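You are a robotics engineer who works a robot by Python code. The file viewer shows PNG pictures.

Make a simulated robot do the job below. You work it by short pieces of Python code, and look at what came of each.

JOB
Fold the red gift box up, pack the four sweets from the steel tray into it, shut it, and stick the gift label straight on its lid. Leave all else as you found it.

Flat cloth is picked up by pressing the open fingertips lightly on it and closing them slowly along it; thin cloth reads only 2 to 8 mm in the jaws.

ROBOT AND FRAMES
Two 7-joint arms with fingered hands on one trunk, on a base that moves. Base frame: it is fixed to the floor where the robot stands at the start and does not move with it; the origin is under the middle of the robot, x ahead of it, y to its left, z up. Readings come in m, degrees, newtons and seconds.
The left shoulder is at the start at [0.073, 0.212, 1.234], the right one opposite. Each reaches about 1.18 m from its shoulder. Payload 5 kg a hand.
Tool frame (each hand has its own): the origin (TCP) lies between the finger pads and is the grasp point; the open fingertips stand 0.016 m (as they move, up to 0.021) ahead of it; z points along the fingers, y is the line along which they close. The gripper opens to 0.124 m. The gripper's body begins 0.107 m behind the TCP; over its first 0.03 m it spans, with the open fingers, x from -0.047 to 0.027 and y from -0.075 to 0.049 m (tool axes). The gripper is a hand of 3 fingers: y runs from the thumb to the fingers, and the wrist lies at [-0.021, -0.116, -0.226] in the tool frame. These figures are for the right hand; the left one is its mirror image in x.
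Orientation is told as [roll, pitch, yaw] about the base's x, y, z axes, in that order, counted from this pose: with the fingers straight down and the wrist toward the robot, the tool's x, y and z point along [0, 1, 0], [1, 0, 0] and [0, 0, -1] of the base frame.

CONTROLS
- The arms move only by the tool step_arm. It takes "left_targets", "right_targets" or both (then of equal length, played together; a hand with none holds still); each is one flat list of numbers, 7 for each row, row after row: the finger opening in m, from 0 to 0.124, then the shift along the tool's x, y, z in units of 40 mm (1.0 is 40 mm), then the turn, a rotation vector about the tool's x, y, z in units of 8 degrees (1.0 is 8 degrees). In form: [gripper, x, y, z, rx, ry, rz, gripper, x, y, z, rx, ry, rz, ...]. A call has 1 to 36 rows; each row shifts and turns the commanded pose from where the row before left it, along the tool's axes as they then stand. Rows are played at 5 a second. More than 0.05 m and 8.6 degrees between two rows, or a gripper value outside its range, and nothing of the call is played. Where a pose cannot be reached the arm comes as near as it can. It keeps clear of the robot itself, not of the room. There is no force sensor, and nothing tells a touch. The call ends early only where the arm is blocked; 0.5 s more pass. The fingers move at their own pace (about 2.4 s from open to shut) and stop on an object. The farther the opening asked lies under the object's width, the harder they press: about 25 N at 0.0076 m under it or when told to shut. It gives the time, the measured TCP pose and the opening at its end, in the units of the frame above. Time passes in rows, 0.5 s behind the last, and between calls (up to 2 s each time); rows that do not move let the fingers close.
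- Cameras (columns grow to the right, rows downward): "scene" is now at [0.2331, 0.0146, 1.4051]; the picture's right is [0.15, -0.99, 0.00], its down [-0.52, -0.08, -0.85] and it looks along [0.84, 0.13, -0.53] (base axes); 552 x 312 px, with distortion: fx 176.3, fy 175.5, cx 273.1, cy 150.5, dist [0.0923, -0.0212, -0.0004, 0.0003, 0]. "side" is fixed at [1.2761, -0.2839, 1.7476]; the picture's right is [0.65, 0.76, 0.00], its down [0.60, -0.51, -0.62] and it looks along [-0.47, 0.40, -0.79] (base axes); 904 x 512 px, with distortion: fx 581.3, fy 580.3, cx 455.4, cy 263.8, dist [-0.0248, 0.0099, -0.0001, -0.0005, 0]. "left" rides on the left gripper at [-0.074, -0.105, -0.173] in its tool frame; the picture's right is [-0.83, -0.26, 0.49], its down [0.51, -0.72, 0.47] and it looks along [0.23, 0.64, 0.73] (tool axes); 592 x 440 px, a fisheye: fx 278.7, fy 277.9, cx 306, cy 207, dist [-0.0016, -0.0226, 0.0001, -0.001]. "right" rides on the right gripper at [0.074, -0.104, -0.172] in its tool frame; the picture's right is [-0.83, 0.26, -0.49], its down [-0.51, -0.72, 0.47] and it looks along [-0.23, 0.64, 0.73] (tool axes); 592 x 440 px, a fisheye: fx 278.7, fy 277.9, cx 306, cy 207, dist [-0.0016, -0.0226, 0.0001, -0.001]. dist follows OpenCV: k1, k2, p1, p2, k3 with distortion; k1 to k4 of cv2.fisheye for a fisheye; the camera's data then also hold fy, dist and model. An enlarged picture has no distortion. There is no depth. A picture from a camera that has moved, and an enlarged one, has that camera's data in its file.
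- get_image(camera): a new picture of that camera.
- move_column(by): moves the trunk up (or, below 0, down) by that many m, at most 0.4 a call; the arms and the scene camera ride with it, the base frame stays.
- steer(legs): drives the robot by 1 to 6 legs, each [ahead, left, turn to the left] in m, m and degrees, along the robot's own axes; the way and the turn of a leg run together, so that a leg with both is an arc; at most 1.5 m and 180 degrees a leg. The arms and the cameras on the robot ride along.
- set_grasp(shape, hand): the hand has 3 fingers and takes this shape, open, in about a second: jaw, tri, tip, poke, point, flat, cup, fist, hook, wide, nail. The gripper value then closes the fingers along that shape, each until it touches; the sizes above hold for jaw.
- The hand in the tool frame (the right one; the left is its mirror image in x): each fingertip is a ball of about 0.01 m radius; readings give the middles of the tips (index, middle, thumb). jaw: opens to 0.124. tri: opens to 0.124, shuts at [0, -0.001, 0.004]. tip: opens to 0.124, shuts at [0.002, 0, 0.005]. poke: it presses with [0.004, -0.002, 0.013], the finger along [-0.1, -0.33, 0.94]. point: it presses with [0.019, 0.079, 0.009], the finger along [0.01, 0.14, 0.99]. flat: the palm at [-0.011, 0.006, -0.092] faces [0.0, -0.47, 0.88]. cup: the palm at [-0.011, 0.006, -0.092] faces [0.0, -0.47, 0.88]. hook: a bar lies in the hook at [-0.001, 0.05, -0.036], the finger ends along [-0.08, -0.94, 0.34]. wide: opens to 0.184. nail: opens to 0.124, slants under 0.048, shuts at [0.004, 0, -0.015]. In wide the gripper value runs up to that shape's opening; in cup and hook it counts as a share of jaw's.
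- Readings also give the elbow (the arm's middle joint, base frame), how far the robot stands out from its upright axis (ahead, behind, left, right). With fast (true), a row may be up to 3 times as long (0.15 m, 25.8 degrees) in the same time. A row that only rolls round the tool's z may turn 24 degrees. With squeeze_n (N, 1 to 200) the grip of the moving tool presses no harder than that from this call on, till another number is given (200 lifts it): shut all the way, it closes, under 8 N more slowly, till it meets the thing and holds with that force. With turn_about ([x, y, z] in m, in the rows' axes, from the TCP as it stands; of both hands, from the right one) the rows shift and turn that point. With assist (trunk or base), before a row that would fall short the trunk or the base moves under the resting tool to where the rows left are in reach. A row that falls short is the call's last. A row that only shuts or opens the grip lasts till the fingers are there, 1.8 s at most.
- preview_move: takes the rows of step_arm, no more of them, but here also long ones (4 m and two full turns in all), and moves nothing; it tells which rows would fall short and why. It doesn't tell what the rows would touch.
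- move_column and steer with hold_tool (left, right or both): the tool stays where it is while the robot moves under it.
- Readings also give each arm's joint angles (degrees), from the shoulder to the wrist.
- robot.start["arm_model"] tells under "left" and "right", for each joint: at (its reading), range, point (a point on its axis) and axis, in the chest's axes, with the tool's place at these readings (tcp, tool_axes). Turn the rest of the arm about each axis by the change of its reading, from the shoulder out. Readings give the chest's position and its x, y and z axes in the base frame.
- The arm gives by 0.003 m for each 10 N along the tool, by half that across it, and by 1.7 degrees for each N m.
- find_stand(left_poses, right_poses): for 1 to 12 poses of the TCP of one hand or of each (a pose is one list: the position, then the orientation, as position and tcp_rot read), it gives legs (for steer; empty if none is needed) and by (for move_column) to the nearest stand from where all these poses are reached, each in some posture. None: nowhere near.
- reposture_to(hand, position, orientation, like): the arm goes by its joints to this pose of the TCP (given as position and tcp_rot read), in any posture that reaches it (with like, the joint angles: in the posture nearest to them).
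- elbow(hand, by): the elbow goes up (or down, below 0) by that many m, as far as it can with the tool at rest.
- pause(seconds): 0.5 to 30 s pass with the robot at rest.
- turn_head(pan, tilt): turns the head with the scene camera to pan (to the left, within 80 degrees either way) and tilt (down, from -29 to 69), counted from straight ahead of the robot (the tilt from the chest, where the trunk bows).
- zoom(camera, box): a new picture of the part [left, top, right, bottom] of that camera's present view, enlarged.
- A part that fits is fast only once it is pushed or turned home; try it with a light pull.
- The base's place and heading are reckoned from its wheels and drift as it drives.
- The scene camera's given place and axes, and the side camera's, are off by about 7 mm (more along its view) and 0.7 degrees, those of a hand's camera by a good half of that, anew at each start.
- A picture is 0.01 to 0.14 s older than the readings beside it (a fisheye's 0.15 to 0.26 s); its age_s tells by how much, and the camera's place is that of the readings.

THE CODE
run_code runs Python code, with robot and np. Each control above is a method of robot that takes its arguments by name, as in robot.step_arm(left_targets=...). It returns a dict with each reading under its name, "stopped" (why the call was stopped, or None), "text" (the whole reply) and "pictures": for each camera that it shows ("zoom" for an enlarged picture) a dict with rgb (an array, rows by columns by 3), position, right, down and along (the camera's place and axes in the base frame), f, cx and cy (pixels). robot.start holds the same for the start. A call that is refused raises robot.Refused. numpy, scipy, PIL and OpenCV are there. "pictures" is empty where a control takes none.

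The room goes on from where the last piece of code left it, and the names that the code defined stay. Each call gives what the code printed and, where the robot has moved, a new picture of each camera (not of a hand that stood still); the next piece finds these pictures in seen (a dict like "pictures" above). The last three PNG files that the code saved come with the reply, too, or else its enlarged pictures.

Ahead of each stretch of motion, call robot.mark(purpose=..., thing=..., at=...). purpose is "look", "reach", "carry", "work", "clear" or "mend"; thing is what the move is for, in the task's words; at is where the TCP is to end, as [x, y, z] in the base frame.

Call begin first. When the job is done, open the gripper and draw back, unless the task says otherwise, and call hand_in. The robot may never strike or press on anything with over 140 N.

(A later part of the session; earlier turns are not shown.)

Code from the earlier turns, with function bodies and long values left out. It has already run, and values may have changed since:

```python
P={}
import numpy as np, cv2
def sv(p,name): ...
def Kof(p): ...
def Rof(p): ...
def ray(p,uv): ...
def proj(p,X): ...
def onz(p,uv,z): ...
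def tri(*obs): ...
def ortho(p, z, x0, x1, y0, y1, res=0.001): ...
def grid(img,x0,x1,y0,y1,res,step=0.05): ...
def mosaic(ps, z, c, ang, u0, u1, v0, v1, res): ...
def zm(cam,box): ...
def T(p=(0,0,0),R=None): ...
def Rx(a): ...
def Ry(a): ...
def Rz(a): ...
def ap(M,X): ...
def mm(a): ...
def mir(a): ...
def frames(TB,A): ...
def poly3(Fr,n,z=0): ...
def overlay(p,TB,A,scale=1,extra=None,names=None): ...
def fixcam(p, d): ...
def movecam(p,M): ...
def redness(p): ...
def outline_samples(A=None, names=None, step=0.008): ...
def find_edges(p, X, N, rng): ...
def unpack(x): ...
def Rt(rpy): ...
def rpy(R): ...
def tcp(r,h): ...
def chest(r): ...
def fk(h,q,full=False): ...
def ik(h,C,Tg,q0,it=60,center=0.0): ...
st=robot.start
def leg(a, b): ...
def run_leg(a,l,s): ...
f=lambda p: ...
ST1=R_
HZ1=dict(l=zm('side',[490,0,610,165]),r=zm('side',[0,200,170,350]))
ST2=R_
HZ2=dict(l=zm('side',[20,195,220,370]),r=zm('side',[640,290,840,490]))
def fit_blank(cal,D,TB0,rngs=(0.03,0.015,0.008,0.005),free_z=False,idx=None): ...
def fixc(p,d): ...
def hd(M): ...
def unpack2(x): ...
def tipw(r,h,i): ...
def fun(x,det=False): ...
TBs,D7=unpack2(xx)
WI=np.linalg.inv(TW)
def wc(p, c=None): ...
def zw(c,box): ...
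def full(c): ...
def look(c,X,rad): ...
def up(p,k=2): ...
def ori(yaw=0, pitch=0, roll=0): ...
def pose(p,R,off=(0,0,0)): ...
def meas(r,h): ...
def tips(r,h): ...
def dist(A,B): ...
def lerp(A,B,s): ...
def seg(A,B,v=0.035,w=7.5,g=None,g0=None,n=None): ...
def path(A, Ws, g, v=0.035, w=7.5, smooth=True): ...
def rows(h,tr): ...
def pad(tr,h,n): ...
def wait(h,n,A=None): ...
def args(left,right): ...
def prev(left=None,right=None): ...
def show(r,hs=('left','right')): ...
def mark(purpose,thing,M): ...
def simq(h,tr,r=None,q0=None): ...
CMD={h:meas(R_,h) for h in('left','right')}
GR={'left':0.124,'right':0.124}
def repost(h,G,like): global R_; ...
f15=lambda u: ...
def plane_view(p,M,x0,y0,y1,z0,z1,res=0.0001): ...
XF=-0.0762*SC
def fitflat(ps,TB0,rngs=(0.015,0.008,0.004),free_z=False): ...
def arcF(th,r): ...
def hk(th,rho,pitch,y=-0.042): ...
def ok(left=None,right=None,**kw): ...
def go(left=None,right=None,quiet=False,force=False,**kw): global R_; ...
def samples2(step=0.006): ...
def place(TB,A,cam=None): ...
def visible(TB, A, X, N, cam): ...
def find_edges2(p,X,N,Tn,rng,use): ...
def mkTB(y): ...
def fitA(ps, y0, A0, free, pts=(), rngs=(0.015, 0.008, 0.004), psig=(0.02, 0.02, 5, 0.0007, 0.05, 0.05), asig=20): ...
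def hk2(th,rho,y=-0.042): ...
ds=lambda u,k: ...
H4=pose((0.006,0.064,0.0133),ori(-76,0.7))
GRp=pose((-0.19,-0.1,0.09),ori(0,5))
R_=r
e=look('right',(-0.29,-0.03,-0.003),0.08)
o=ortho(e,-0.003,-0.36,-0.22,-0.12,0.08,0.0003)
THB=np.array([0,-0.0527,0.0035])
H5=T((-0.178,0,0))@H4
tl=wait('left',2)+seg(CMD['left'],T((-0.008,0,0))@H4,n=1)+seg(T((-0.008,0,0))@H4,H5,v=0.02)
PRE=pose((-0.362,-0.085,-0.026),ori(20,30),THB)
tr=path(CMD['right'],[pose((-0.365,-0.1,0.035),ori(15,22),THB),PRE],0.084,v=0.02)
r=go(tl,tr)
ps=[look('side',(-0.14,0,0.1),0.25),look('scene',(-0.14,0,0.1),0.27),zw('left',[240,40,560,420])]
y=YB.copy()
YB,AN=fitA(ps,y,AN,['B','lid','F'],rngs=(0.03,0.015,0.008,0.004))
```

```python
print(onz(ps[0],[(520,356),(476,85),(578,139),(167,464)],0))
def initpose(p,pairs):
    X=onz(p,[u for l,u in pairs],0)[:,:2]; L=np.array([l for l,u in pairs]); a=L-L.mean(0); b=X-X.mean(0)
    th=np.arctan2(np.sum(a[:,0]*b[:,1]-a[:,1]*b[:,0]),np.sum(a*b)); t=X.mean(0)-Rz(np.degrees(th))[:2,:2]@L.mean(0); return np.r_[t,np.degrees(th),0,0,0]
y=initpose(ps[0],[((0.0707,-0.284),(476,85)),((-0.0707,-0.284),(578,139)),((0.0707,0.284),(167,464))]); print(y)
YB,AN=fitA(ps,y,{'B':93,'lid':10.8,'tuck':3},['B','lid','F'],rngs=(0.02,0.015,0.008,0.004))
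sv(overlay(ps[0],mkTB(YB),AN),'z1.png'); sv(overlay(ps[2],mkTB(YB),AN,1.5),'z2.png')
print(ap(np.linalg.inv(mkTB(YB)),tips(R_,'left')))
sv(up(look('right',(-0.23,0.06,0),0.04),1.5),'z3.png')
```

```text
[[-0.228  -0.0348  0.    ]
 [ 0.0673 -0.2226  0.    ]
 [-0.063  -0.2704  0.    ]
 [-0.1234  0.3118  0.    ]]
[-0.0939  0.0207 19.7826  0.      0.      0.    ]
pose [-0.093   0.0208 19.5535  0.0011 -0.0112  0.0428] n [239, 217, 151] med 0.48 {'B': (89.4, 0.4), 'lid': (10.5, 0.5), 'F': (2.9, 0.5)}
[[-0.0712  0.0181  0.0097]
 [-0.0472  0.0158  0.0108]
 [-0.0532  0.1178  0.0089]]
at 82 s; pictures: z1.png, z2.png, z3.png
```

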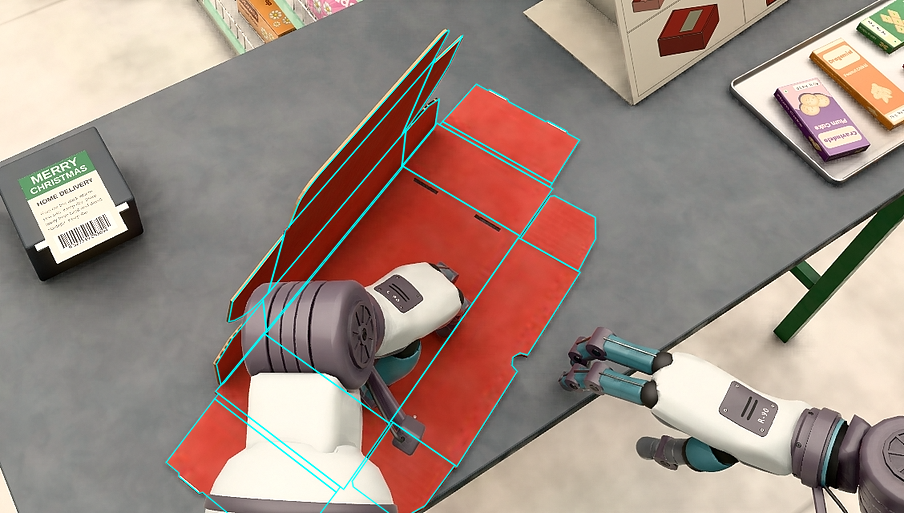

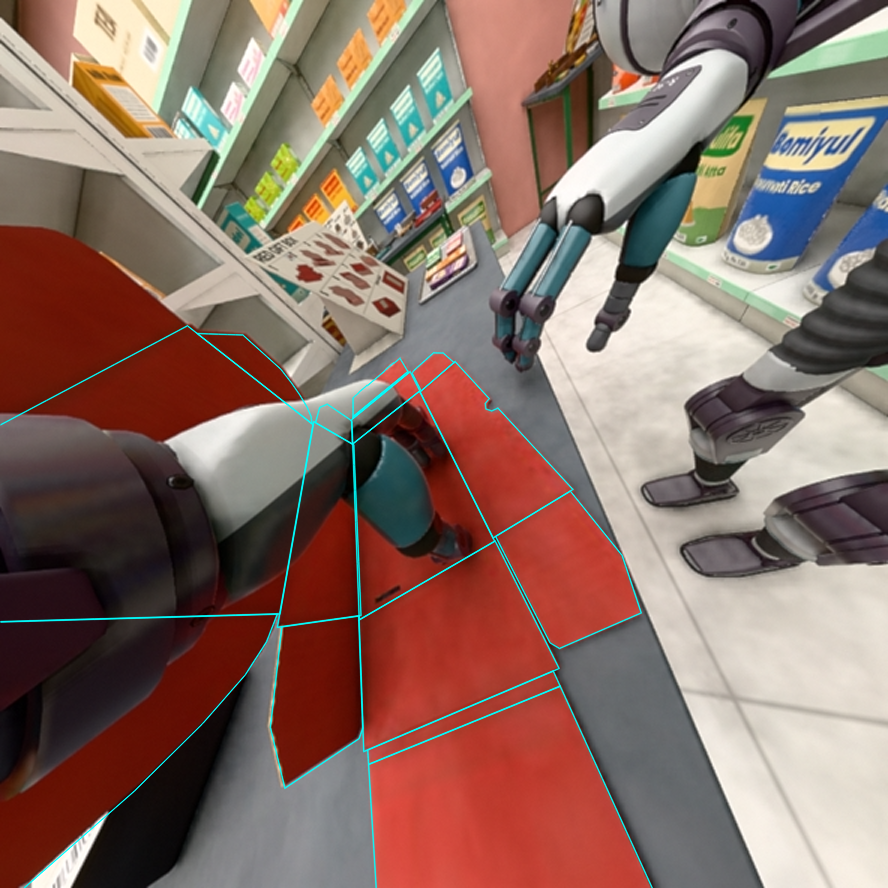

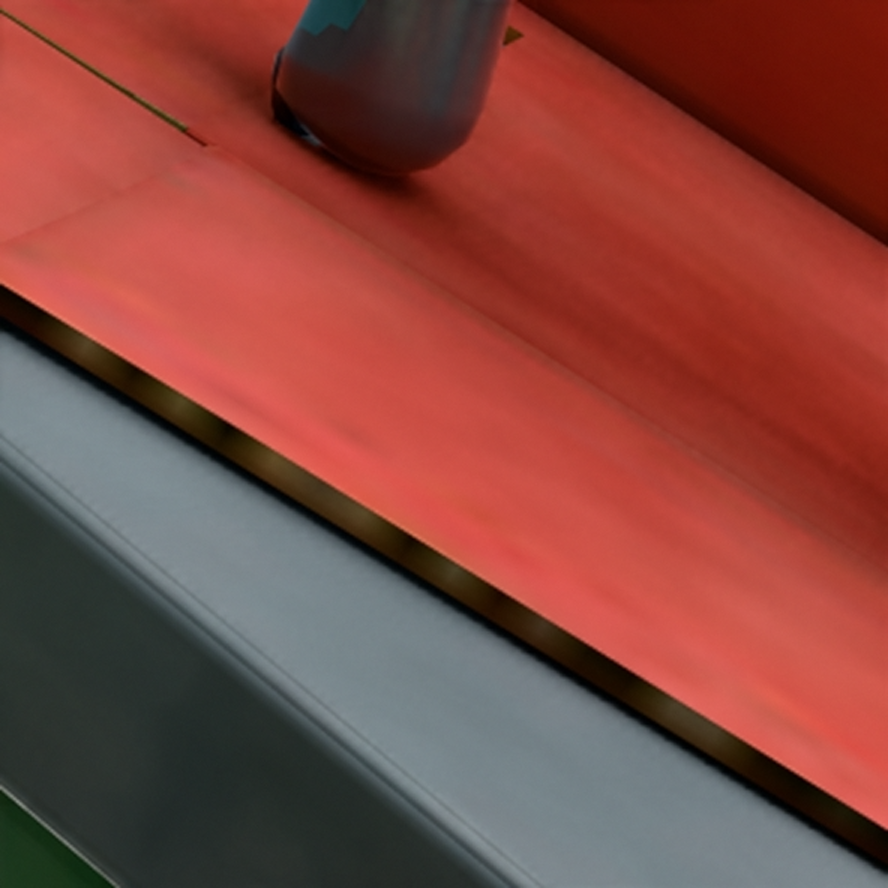

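```python
def intool(p,k,r,h):
    q=fixc(p,D7['side']); return movecam(q,np.linalg.inv(tcp(r,h))@TBs[k]@np.linalg.inv(TBs[0]))
V=[intool(P['lh'],0,st,'left'),intool(HZ1['l'],0,ST1,'left'),intool(HZ2['l'],1,ST2,'left')]
for k,us in {'ix dip':((457,424),(485,434),(570,165)),'ix pip':((447,358),(473,380),(541,143)),'ix ball':((481,452),(504,457),(571,179)),'th dip':((259,249),(322,299),(425,398)),'th ball':((268,275),(329,322),(414,443)),'mid pip':((531,354),(546,372),(501,86)),'ix mcp':((441,245),(475,272),(484,96))}.items():
    X,e=tri(*zip(V,us)); print(k,np.round(X*1000,1),round(e*1000,1))
M=meas(R_,'right'); a=look('left',ap(M,[0,0,-0.04]),0.085); sv(up(a,1.5),'z1.png')
b=look('side',ap(M,[0,0,-0.04]),0.07); sv(b,'z2.png')
```

```text
ix dip [-20.9  64.3 -16.8] 0.5
ix pip [-22.8  53.2 -46.4] 2.0
ix ball [-10.2  70.9   1.6] 1.5
th dip [-14.5 -65.8 -24.7] 0.8
th ball [ -0.2 -72.5   2.2] 1.8
mid pip [  2.1  78.  -53. ] 1.0
ix mcp [-20.9  39.1 -97.4] 5.1
at 82 s; pictures: z1.png, z2.png
```

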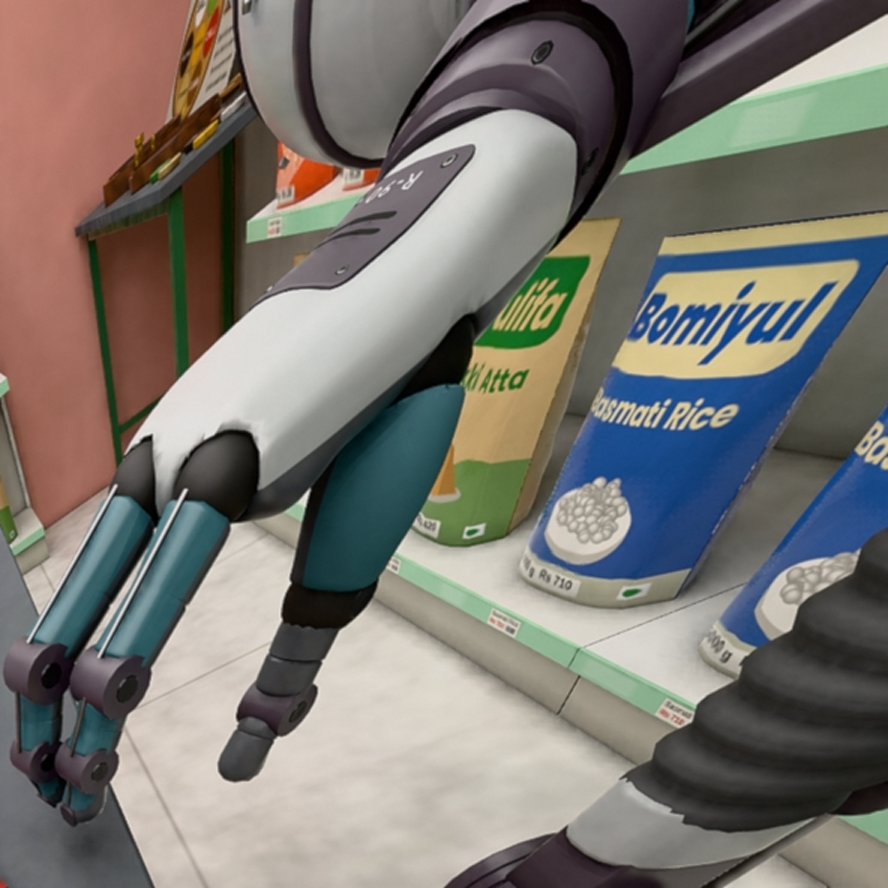

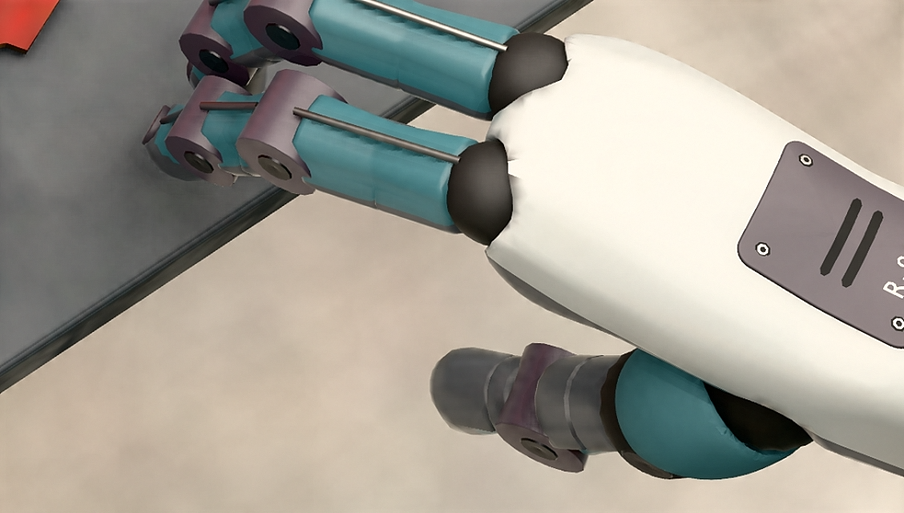

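```python
def flat(y): return T((y[0],y[1],0),Rz(y[2]))
Rl=Ry(-10)@ori(-80,0)
tpl=np.array([[-0.0084,0.0713,0.0038],[0.0164,0.0711,0.0047],[-0.0009,-0.0723,0.0019]]); print(tpl@Rl.T)
Rl=Ry(-10)@ori(-80,0.6); z=(tpl@Rl.T)[:,2]; print(z)
HLoc=pose((0.02,0.031,0.0105-z[0]-0.0035),Rl)
Hs=flat(YB)@HLoc; YT=np.array([-0.177,0.008,-2.5]); He=flat(YT)@HLoc
tl=path(CMD['left'],[T((0,0,0.02))@CMD['left'],T((0,0,0.022))@Hs,T((0,0,0.012))@Hs],0.124,v=0.02,w=6)+wait('left',1,T((0,0,0.01))@Hs)+[(T((0,0,0.005))@Hs,None),(Hs,None)]
PRE=pose((-0.36,-0.08,-0.026),ori(28,42),THB)
mark('mend','red gift box',Hs)
r=go(tl,seg(CMD['right'],PRE,n=6))
sv(up(look('right',tips(R_,'left').mean(0),0.1),1.5),'z1.png')
```

```text
[[ 0.0047 -0.0717 -0.003 ]
 [ 0.0289 -0.0672  0.0003]
 [-0.0129  0.071  -0.0042]]
[-0.0023  0.0011 -0.0049]
left tcp [-0.0831  0.0575  0.0123] err mm [1.4 0.8 3. ] rot err [0.8 0.3 0.1] w 0.1215 q [21.3, 24.0, -29.3, 110.3, 37.6, -69.6, -28.7] elbow [-0.52  0.39  0.13]
    tips(tool) [[-0.0087, 0.0712, 0.0043], [0.0155, 0.0723, 0.0053], [0.0015, -0.0743, 0.0022]] W [[-0.055, -0.0085, 0.0084], [-0.0335, 0.0024, 0.0116], [-0.1179, 0.1231, 0.0084]]
right tcp [-0.3281 -0.0627  0.0117] err mm [-0.6  0.  -0.2] rot err [ 0.2 -0.  -0.3] w 0.0854 q [16.1, 57.4, -83.0, 128.6, -74.6, -53.5, 103.9] elbow [-0.59 -0.6   0.27]
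    tips(tool) [[0.0087, 0.0517, 0.0048], [-0.0159, 0.0518, 0.0047], [0.0001, -0.0527, 0.0036]] W [[-0.2953, -0.0357, 0.0428], [-0.2839, -0.0575, 0.0429], [-0.3607, -0.0796, -0.0263]]
at 84 s; pictures: scene, right, left, side, z1.png
```

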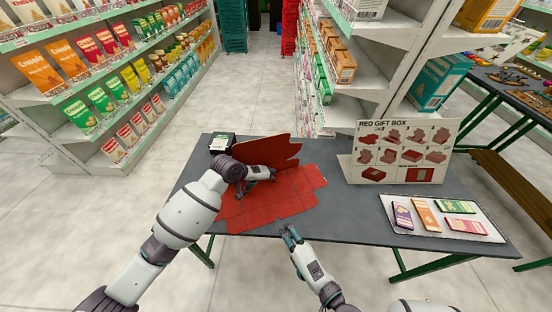

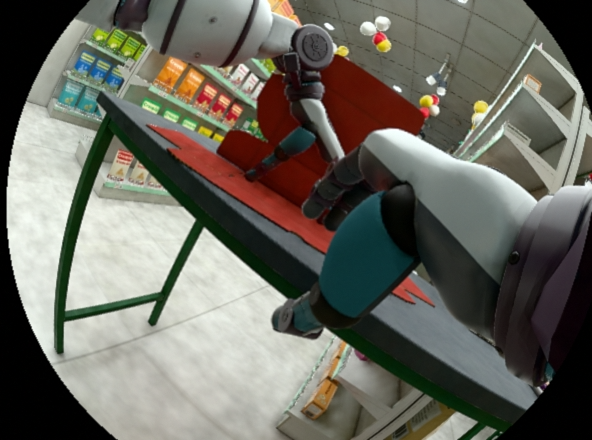

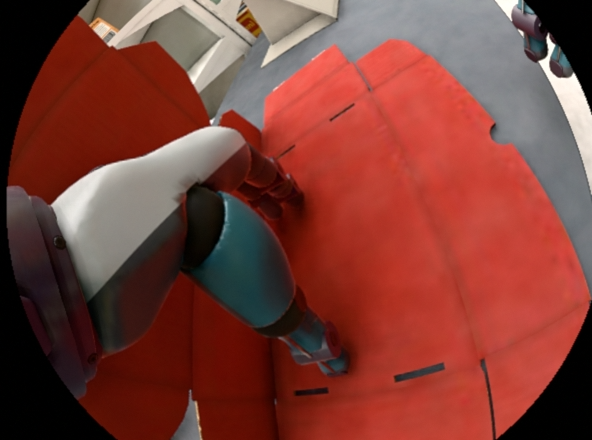

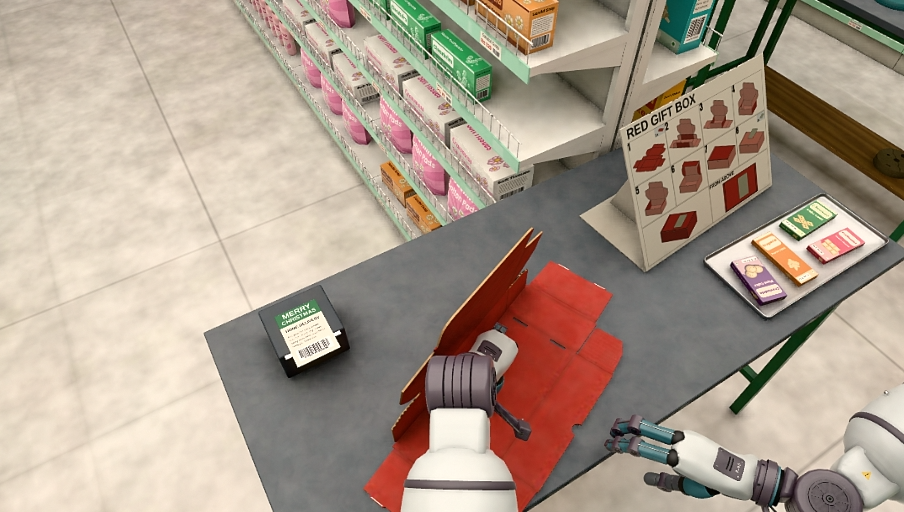

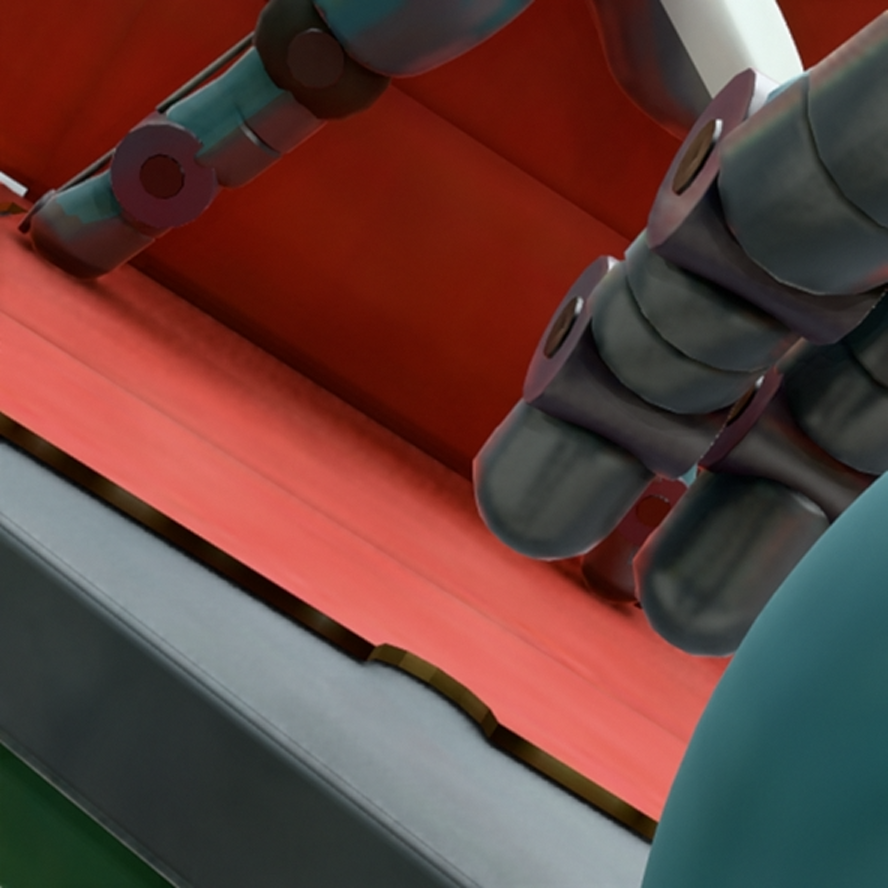

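```python
y0=YB[:3]; tl=[(flat(y0+(YT-y0)*s_)@HLoc,None) for s_ in (0.05,0.15,0.3,0.45,0.6,0.75,0.88,0.96,1)]
mark('carry','red gift box',He)
r=go(tl,None)
ps=[look('side',(-0.14,0,0.1),0.25),look('scene',(-0.14,0,0.1),0.27),zw('left',[240,40,560,420])]
YB,AN=fitA(ps,np.r_[YT,0,0,0],AN,['B','lid','F'],rngs=(0.03,0.015,0.008,0.004))
sv(overlay(ps[0],mkTB(YB),AN),'z1.png'); sv(overlay(ps[2],mkTB(YB),AN,1.5),'z2.png')
print(ap(np.linalg.inv(mkTB(YB)),tips(R_,'left')))
```

```text
left tcp [-0.1541  0.041   0.0133] err mm [1.6 2.9 4. ] rot err [ 1.4 -0.2 -0.1] w 0.1123 q [21.5, 29.6, -34.1, 114.3, 51.7, -71.4, -45.1] elbow [-0.53  0.43  0.14]
    tips(tool) [[-0.009, 0.0683, 0.0042], [0.0155, 0.0723, 0.0053], [-0.0031, -0.0726, 0.002]] W [[-0.1536, -0.0278, 0.0087], [-0.1289, -0.0287, 0.0121], [-0.1658, 0.1127, 0.0095]]
pose [-0.1781  0.0117 -5.1015 -0.0002  0.001  -0.0023] n [17, 12, 17] med 0.54 {'B': (94.1, 1.3), 'lid': (-3.3, 1.6), 'F': (2.3, 1.3)}
[[ 0.028  -0.0372  0.0089]
 [ 0.0526 -0.0359  0.0122]
 [ 0.0033  0.1016  0.0096]]
at 87 s; pictures: scene, left, side, z1.png, z2.png
```

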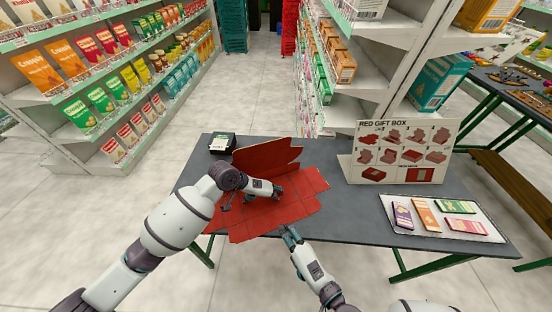

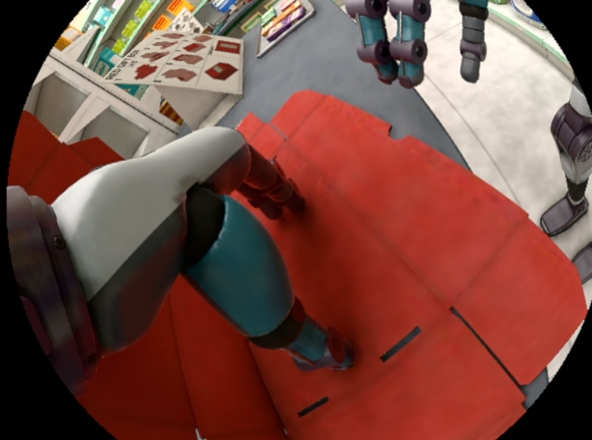

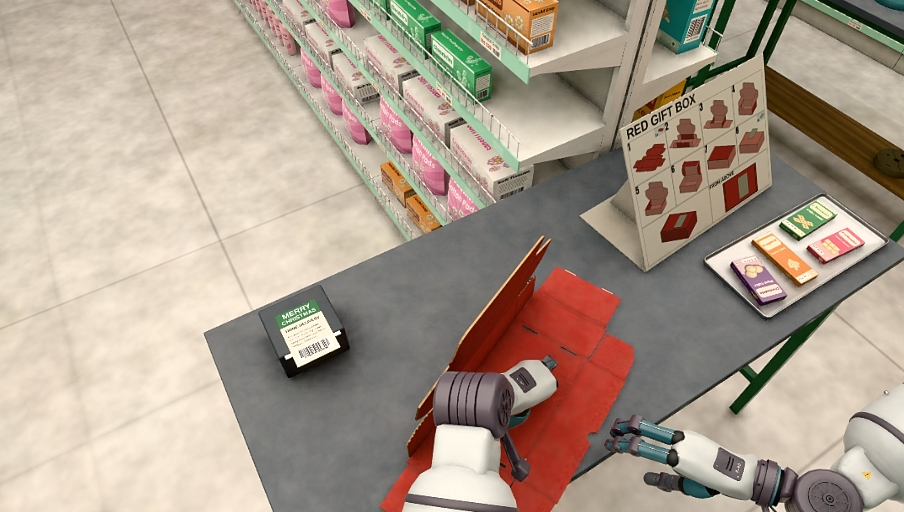

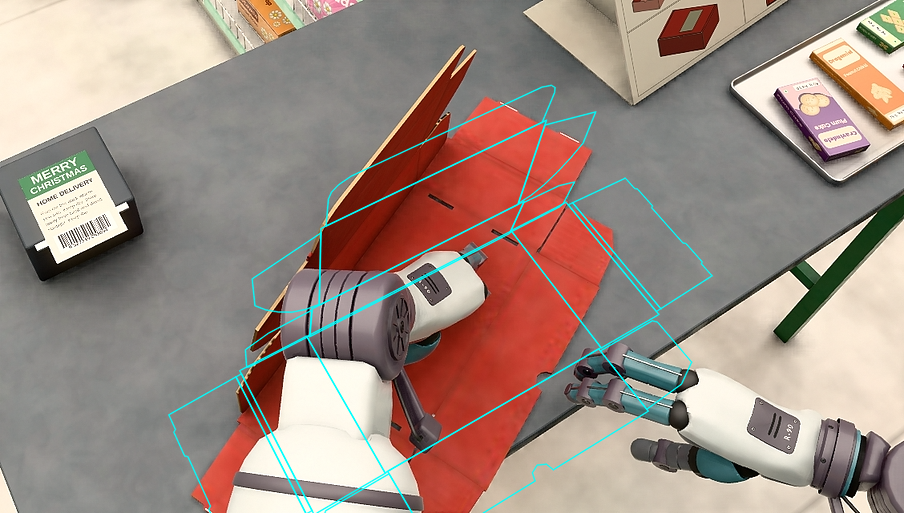

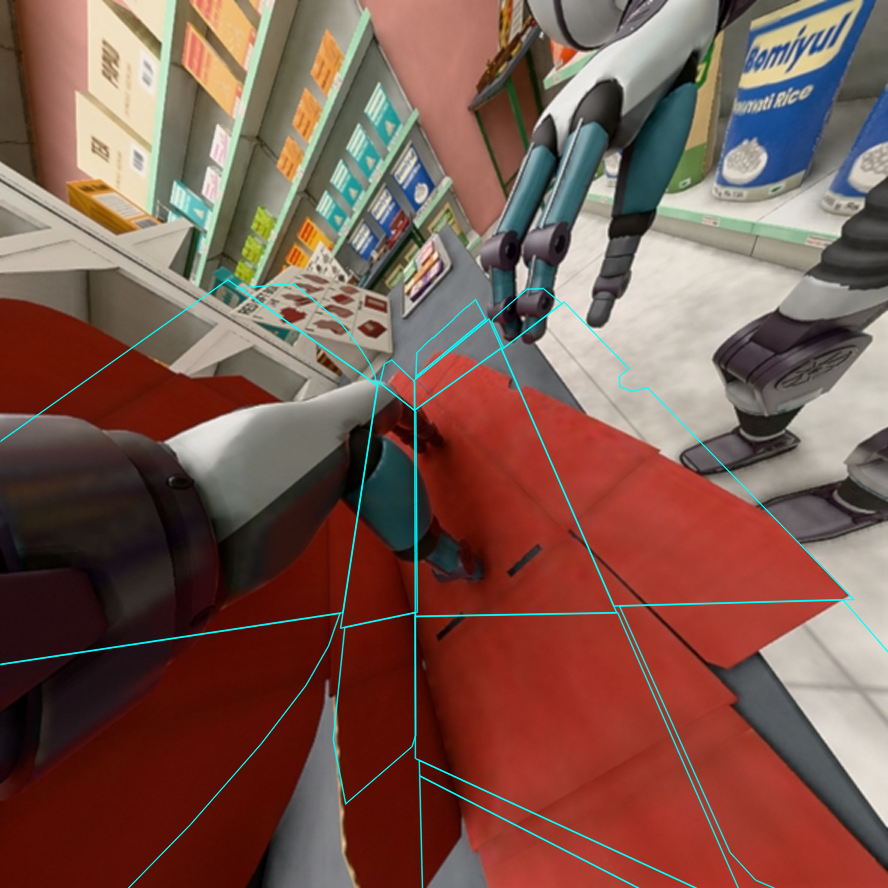

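```python
y=initpose(ps[0],[((0.0707,-0.284),(486,97)),((-0.0707,-0.284),(591,147)),((0.0707,0.284),(191,495))]); print(y)
YB,AN=fitA(ps,y,{'B':90,'lid':10.5,'tuck':3},['B','lid','F'],rngs=(0.02,0.015,0.008,0.004))
sv(overlay(ps[0],mkTB(YB),AN),'z1.png')
print(ap(np.linalg.inv(mkTB(YB)),tips(R_,'left')))
print(ap(mkTB(YB),[[-0.1513,v,0] for v in (0.125,0.09,0.05,0,-0.06)]))
sv(overlay(look('right',(-0.29,0.06,0),0.1),mkTB(YB),AN,1.5),'z3.png')
```

```text
[-0.1217  0.0162 21.6623  0.      0.      0.    ]
pose [-0.1215  0.0161 21.4637  0.0008  0.0009  0.0047] n [207, 219, 107] med 0.4 {'B': (88.9, 0.4), 'lid': (10.3, 0.5), 'F': (1.8, 0.5)}
[[-0.0459 -0.0291  0.0079]
 [-0.0233 -0.0389  0.0112]
 [-0.0059  0.1061  0.0086]]
[[-0.3081  0.077   0.0009]
 [-0.2953  0.0445  0.0009]
 [-0.2806  0.0072  0.0009]
 [-0.2623 -0.0393  0.0008]
 [-0.2404 -0.0951  0.0008]]
at 89 s; pictures: z1.png, z3.png
```

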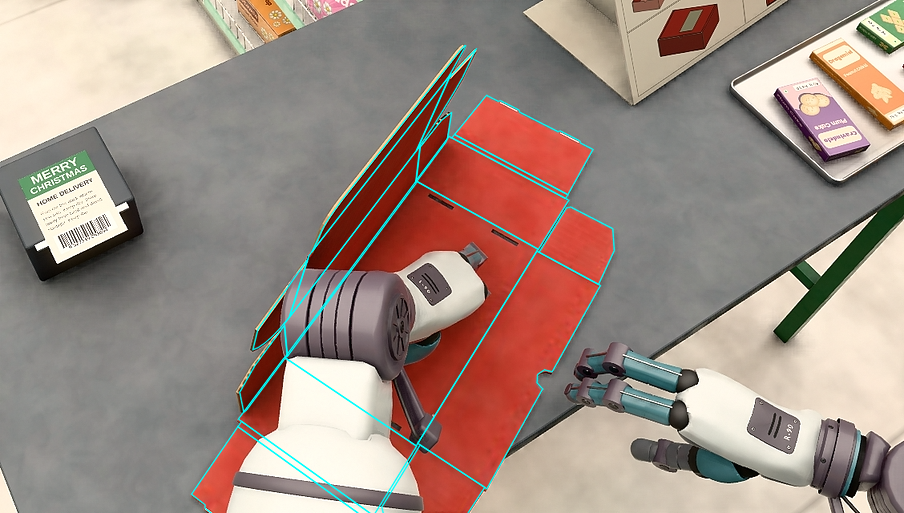

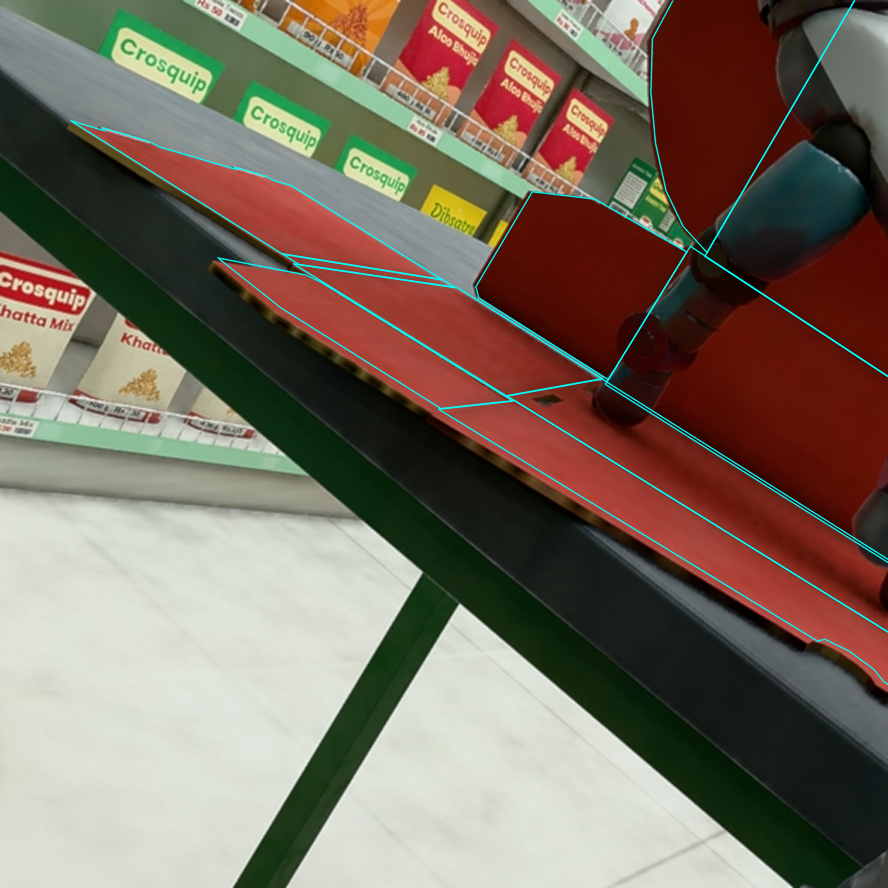

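```python
A=CMD['left'].copy(); tl=[(T((-0.074*s_,0.004*s_,0))@A,None) for s_ in (0.08,0.25,0.5,0.75,0.92,1)]
mark('carry','red gift box',tl[-1][0])
r=go(tl,None)
ps=[look('side',(-0.14,0,0.1),0.25),look('scene',(-0.19,0,0.1),0.27),zw('left',[240,40,560,420])]
y=YB.copy(); y[0]-=0.072; y[1]+=0.004
YB,AN=fitA(ps,y,AN,['B','lid','F'],rngs=(0.03,0.015,0.008,0.004))
sv(overlay(ps[1],mkTB(YB),AN,2),'z1.png'); sv(overlay(ps[2],mkTB(YB),AN,1.5),'z2.png')
print(ap(np.linalg.inv(mkTB(YB)),tips(R_,'left')))
print(ap(mkTB(YB),[[-0.1513,v,0] for v in (0.125,0.05,0,-0.03,-0.06)]))
```

```text
left tcp [-0.2267  0.0413  0.0135] err mm [ 3.  -0.8  4.2] rot err [ 0.2 -0.4  0.2] w 0.1096 q [13.5, 33.0, -33.4, 123.5, 48.7, -69.3, -42.1] elbow [-0.58  0.45  0.14]
    tips(tool) [[-0.0084, 0.062, 0.0061], [0.0155, 0.0723, 0.0053], [-0.0007, -0.0651, 0.0027]] W [[-0.2258, -0.0214, 0.0083], [-0.2013, -0.0284, 0.0138], [-0.2352, 0.1056, 0.0082]]
pose [-0.1969 -0.0043 24.5551 -0.0002  0.0009  0.0008] n [25, 14, 2] med 0.71 {'B': (92.6, 1.9), 'lid': (-2.1, 2.4), 'F': (1.8, 20.0)}
[[-0.0334 -0.0036  0.0085]
 [-0.014  -0.0201  0.014 ]
 [ 0.0108  0.1159  0.0084]]
[[-0.3865  0.0465 -0.0002]
 [-0.3553 -0.0217 -0.0002]
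 [-0.3345 -0.0671 -0.0002]
 [-0.3221 -0.0944 -0.0002]
 [-0.3096 -0.1217 -0.0002]]
at 92 s; pictures: scene, left, side, z1.png, z2.png
```

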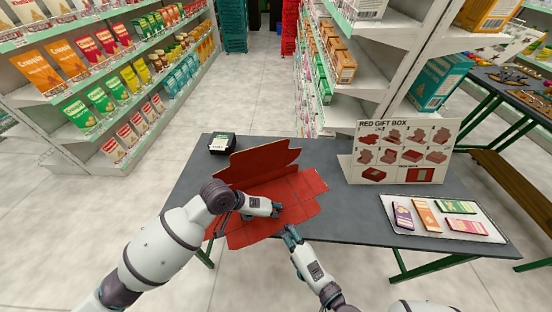

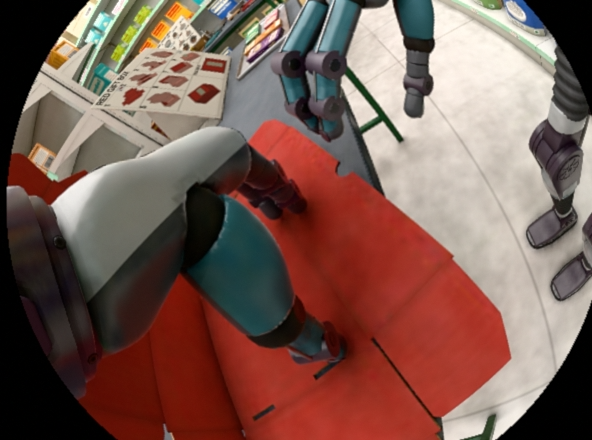

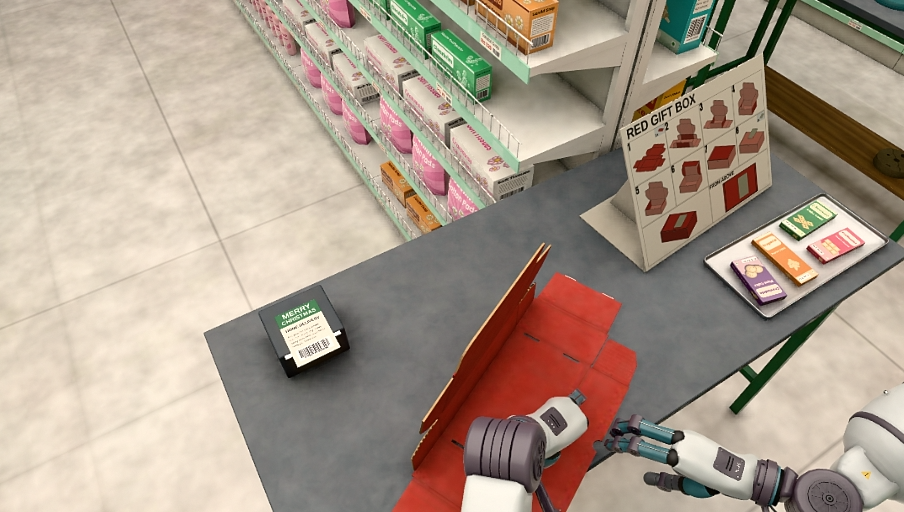

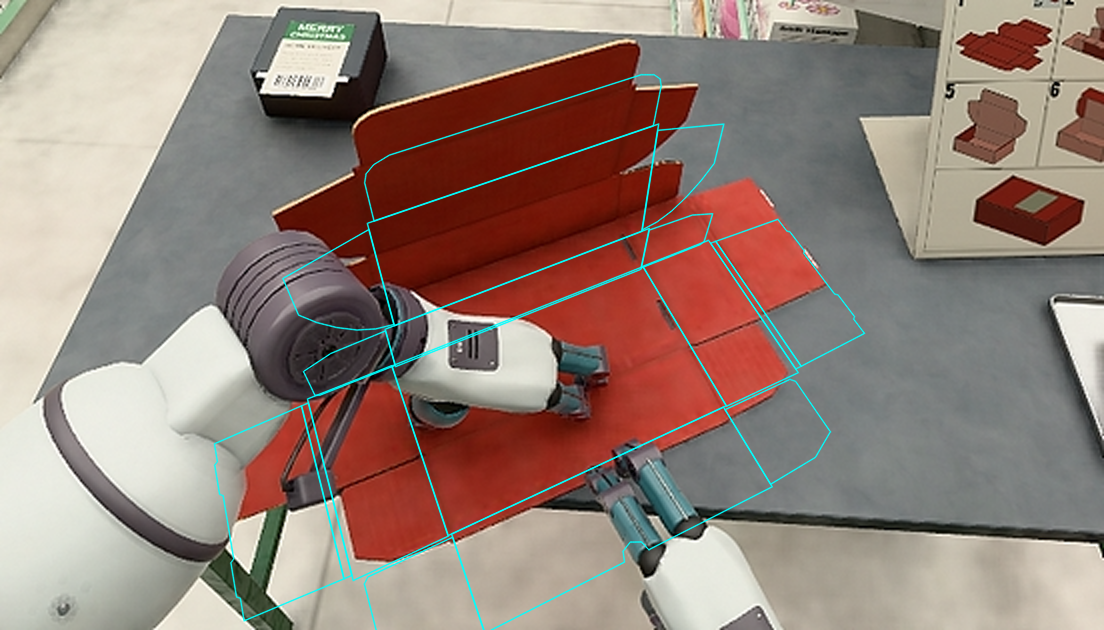

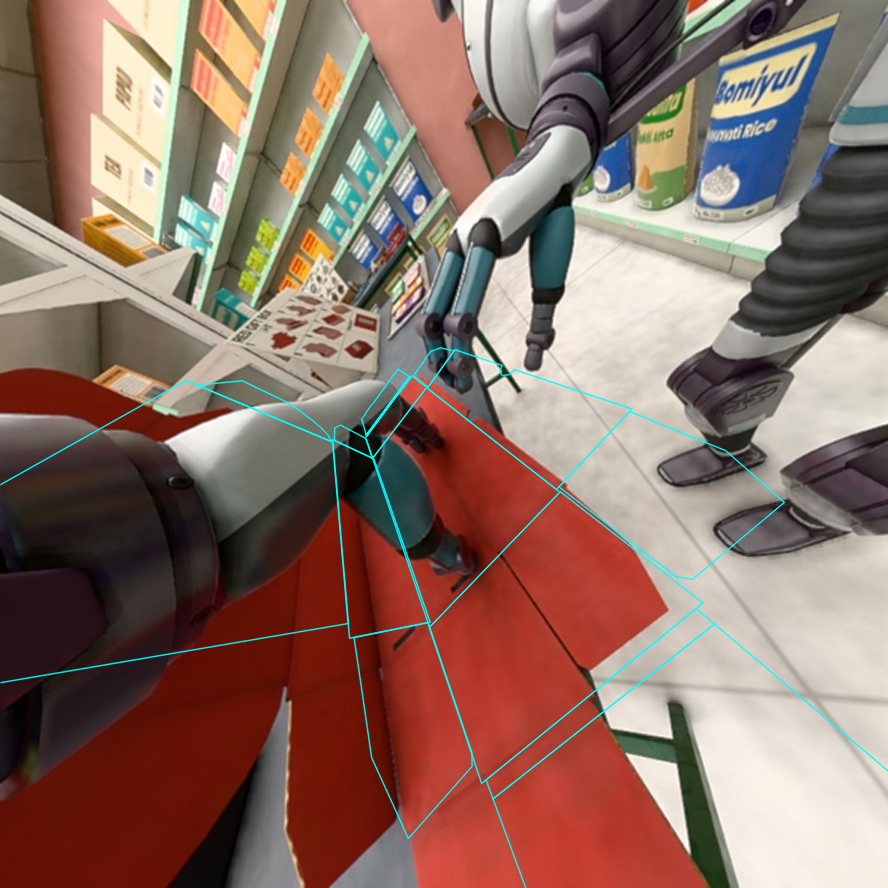

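```python
y=initpose(ps[1],[((0.0707,-0.284),ds((752,180),2)),((-0.0707,-0.284),ds((823,286),2)),((-0.1513,0.125),ds((455,541),2))]); print(y)
YB,AN=fitA(ps,y,{'B':89,'lid':10.5,'tuck':3},['B','lid','F'],rngs=(0.02,0.015,0.008,0.004))
sv(overlay(ps[1],mkTB(YB),AN,2),'z1.png')
print(ap(np.linalg.inv(mkTB(YB)),tips(R_,'left')))
print(ap(mkTB(YB),[[-0.1513,v,0] for v in (0.125,0.1,0.08,0.05,0)]))
print('right thumb local',ap(np.linalg.inv(mkTB(YB)),tips(R_,'right')))
```

```text
[-0.1385  0.0209 22.8877  0.      0.      0.    ]
pose [-0.1384  0.0214 23.1184  0.0012 -0.0171  0.0351] n [210, 220, 116] med 0.42 {'B': (88.4, 0.4), 'lid': (10.3, 0.5), 'F': (1.4, 0.7)}
[[-0.0971 -0.005   0.0072]
 [-0.0774 -0.0211  0.0127]
 [-0.056   0.1155  0.007 ]]
[[-0.3267  0.0769  0.0012]
 [-0.3168  0.0539  0.0012]
 [-0.309   0.0355  0.0012]
 [-0.2972  0.0079  0.0012]
 [-0.2776 -0.038   0.0011]]
right thumb local [[-0.1663  0.009   0.0422]
 [-0.1643 -0.0155  0.0422]
 [-0.2437 -0.0057 -0.0269]]
at 92 s; pictures: z1.png
```

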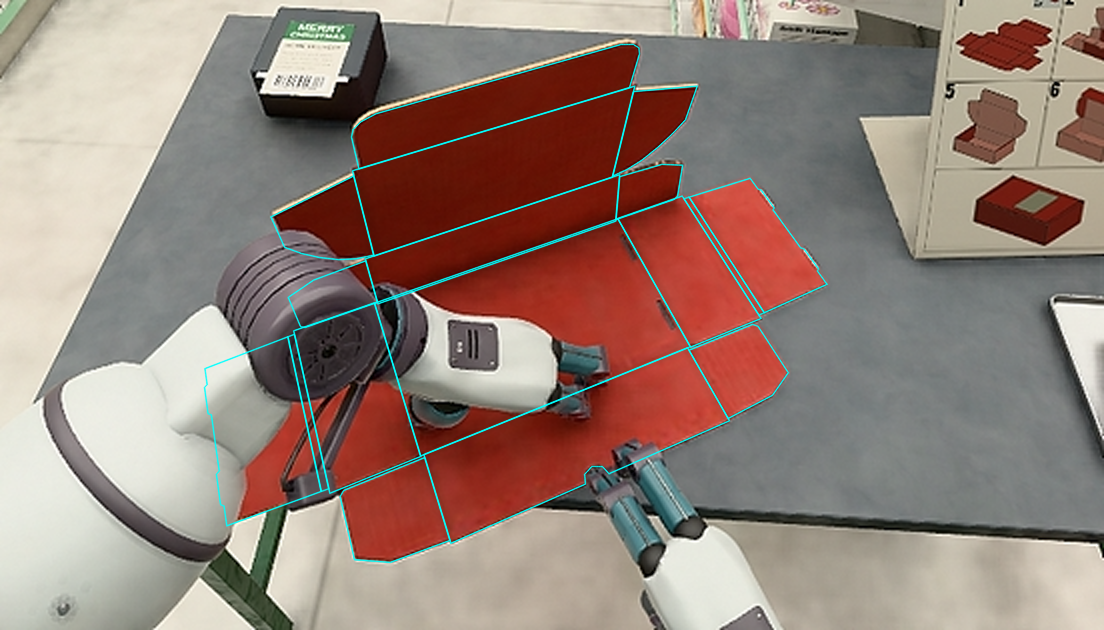

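```python
BX=flat(YB)
H6=BX@pose((0.02,0.072,0.0125),Ry(-7)@ori(-80,1))
tl=path(CMD['left'],[T((0,0,0.022))@CMD['left'],T((0,0,0.022))@H6,T((0,0,0.01))@H6],0.04,v=0.02,w=6)+[(T((0,0,0.006))@H6,None),(T((0,0,0.003))@H6,None),(H6,None)]
def thb(g): return np.array([0,-g/2-0.0106,0.0033])
def fw(th,rho,y,yaw,pitch,g,o=0.013):
    t=np.radians(th); return (BX@pose((XF-rho*np.cos(t)-o*np.sin(t),y,-0.002+rho*np.sin(t)-o*np.cos(t)),ori(yaw,pitch),thb(g)),g)
p0=BX@pose((-0.175,0.108,-0.027),ori(17,42),thb(0.084)); p1=BX@pose((-0.146,0.108,-0.027),ori(17,42),thb(0.084))
mark('reach','red gift box',p0)
r=go(tl,seg(CMD['right'],p0,n=8))
tr=seg(p0,p1,n=2)+[fw(*a) for a in ((0,.068,.108,17,42,.084),(8,.067,.108,17,42,.084),(17,.065,.106,17,42,.08),(27,.062,.095,16,42,.075),(37,.059,.07,15,41,.07),(46,.056,.04,13,40,.06),(54,.054,.01,11,38,.055),(62,.053,-.02,9,35,.05),(70,.053,-.05,6,32,.045),(80,.053,-.068,3,28,.04))]
mark('work','red gift box',tr[-1][0])
r=go(None,tr)
ps=[look('side',(-0.14,0,0.1),0.25),look('scene',(-0.19,0,0.1),0.27),zw('left',[240,40,560,420])]
YB,AN=fitA(ps,YB,{**AN,'F':80},['B','lid','F'],rngs=(0.015,0.008,0.004))
sv(overlay(ps[0],mkTB(YB),AN),'z1.png'); sv(overlay(ps[2],mkTB(YB),AN,1.5),'z2.png')
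```

```text
left tcp [-0.1462  0.0954  0.0177] err mm [2.1 0.  5.2] rot err [ 0.1 -0.   0.2] w 0.04 q [13.4, 29.1, -25.2, 118.9, 39.0, -69.7, -24.1] elbow [-0.58  0.43  0.13]
    tips(tool) [[-0.0078, 0.029, 0.0049], [0.0148, 0.0296, 0.0051], [0.0008, -0.0296, 0.0029]] W [[-0.1362, 0.0671, 0.0129], [-0.1171, 0.0789, 0.0155], [-0.1613, 0.1208, 0.0138]]
right tcp [-0.3157  0.0757  0.0108] err mm [-2.1 -0.   0.1] rot err [ 0.3  0.1 -0.3] w 0.0854 q [23.3, 44.1, -85.1, 124.3, -64.1, -43.8, 90.9] elbow [-0.54 -0.52  0.2 ]
    tips(tool) [[0.0087, 0.0517, 0.0048], [-0.0159, 0.0518, 0.0047], [0.0001, -0.0527, 0.0036]] W [[-0.2893, 0.1089, 0.0419], [-0.2735, 0.0901, 0.0419], [-0.3441, 0.0525, -0.0272]]
right tcp [-0.1824 -0.0687  0.0638] err mm [-2.4  0.2 -1.5] rot err [ 0.3  0.  -0.1] w 0.0407 q [38.8, 56.9, -80.1, 131.5, -25.6, -50.9, 81.1] elbow [-0.48 -0.6   0.31]
    tips(tool) [[0.008, 0.0303, 0.0053], [-0.0152, 0.0297, 0.0053], [-0.0003, -0.0305, 0.0037]] W [[-0.1597, -0.0488, 0.0734], [-0.15, -0.0698, 0.073], [-0.205, -0.08, 0.0461]]
pose [-0.1357  0.033  22.9093  0.0001 -0.0002 -0.0028] n [9, 11, 4] med 0.64 {'B': (99.0, 1.8), 'lid': (-0.7, 2.4), 'F': (71.2, 1.6)}
at 99 s; pictures: scene, right, left, side, z1.png, z2.png
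```

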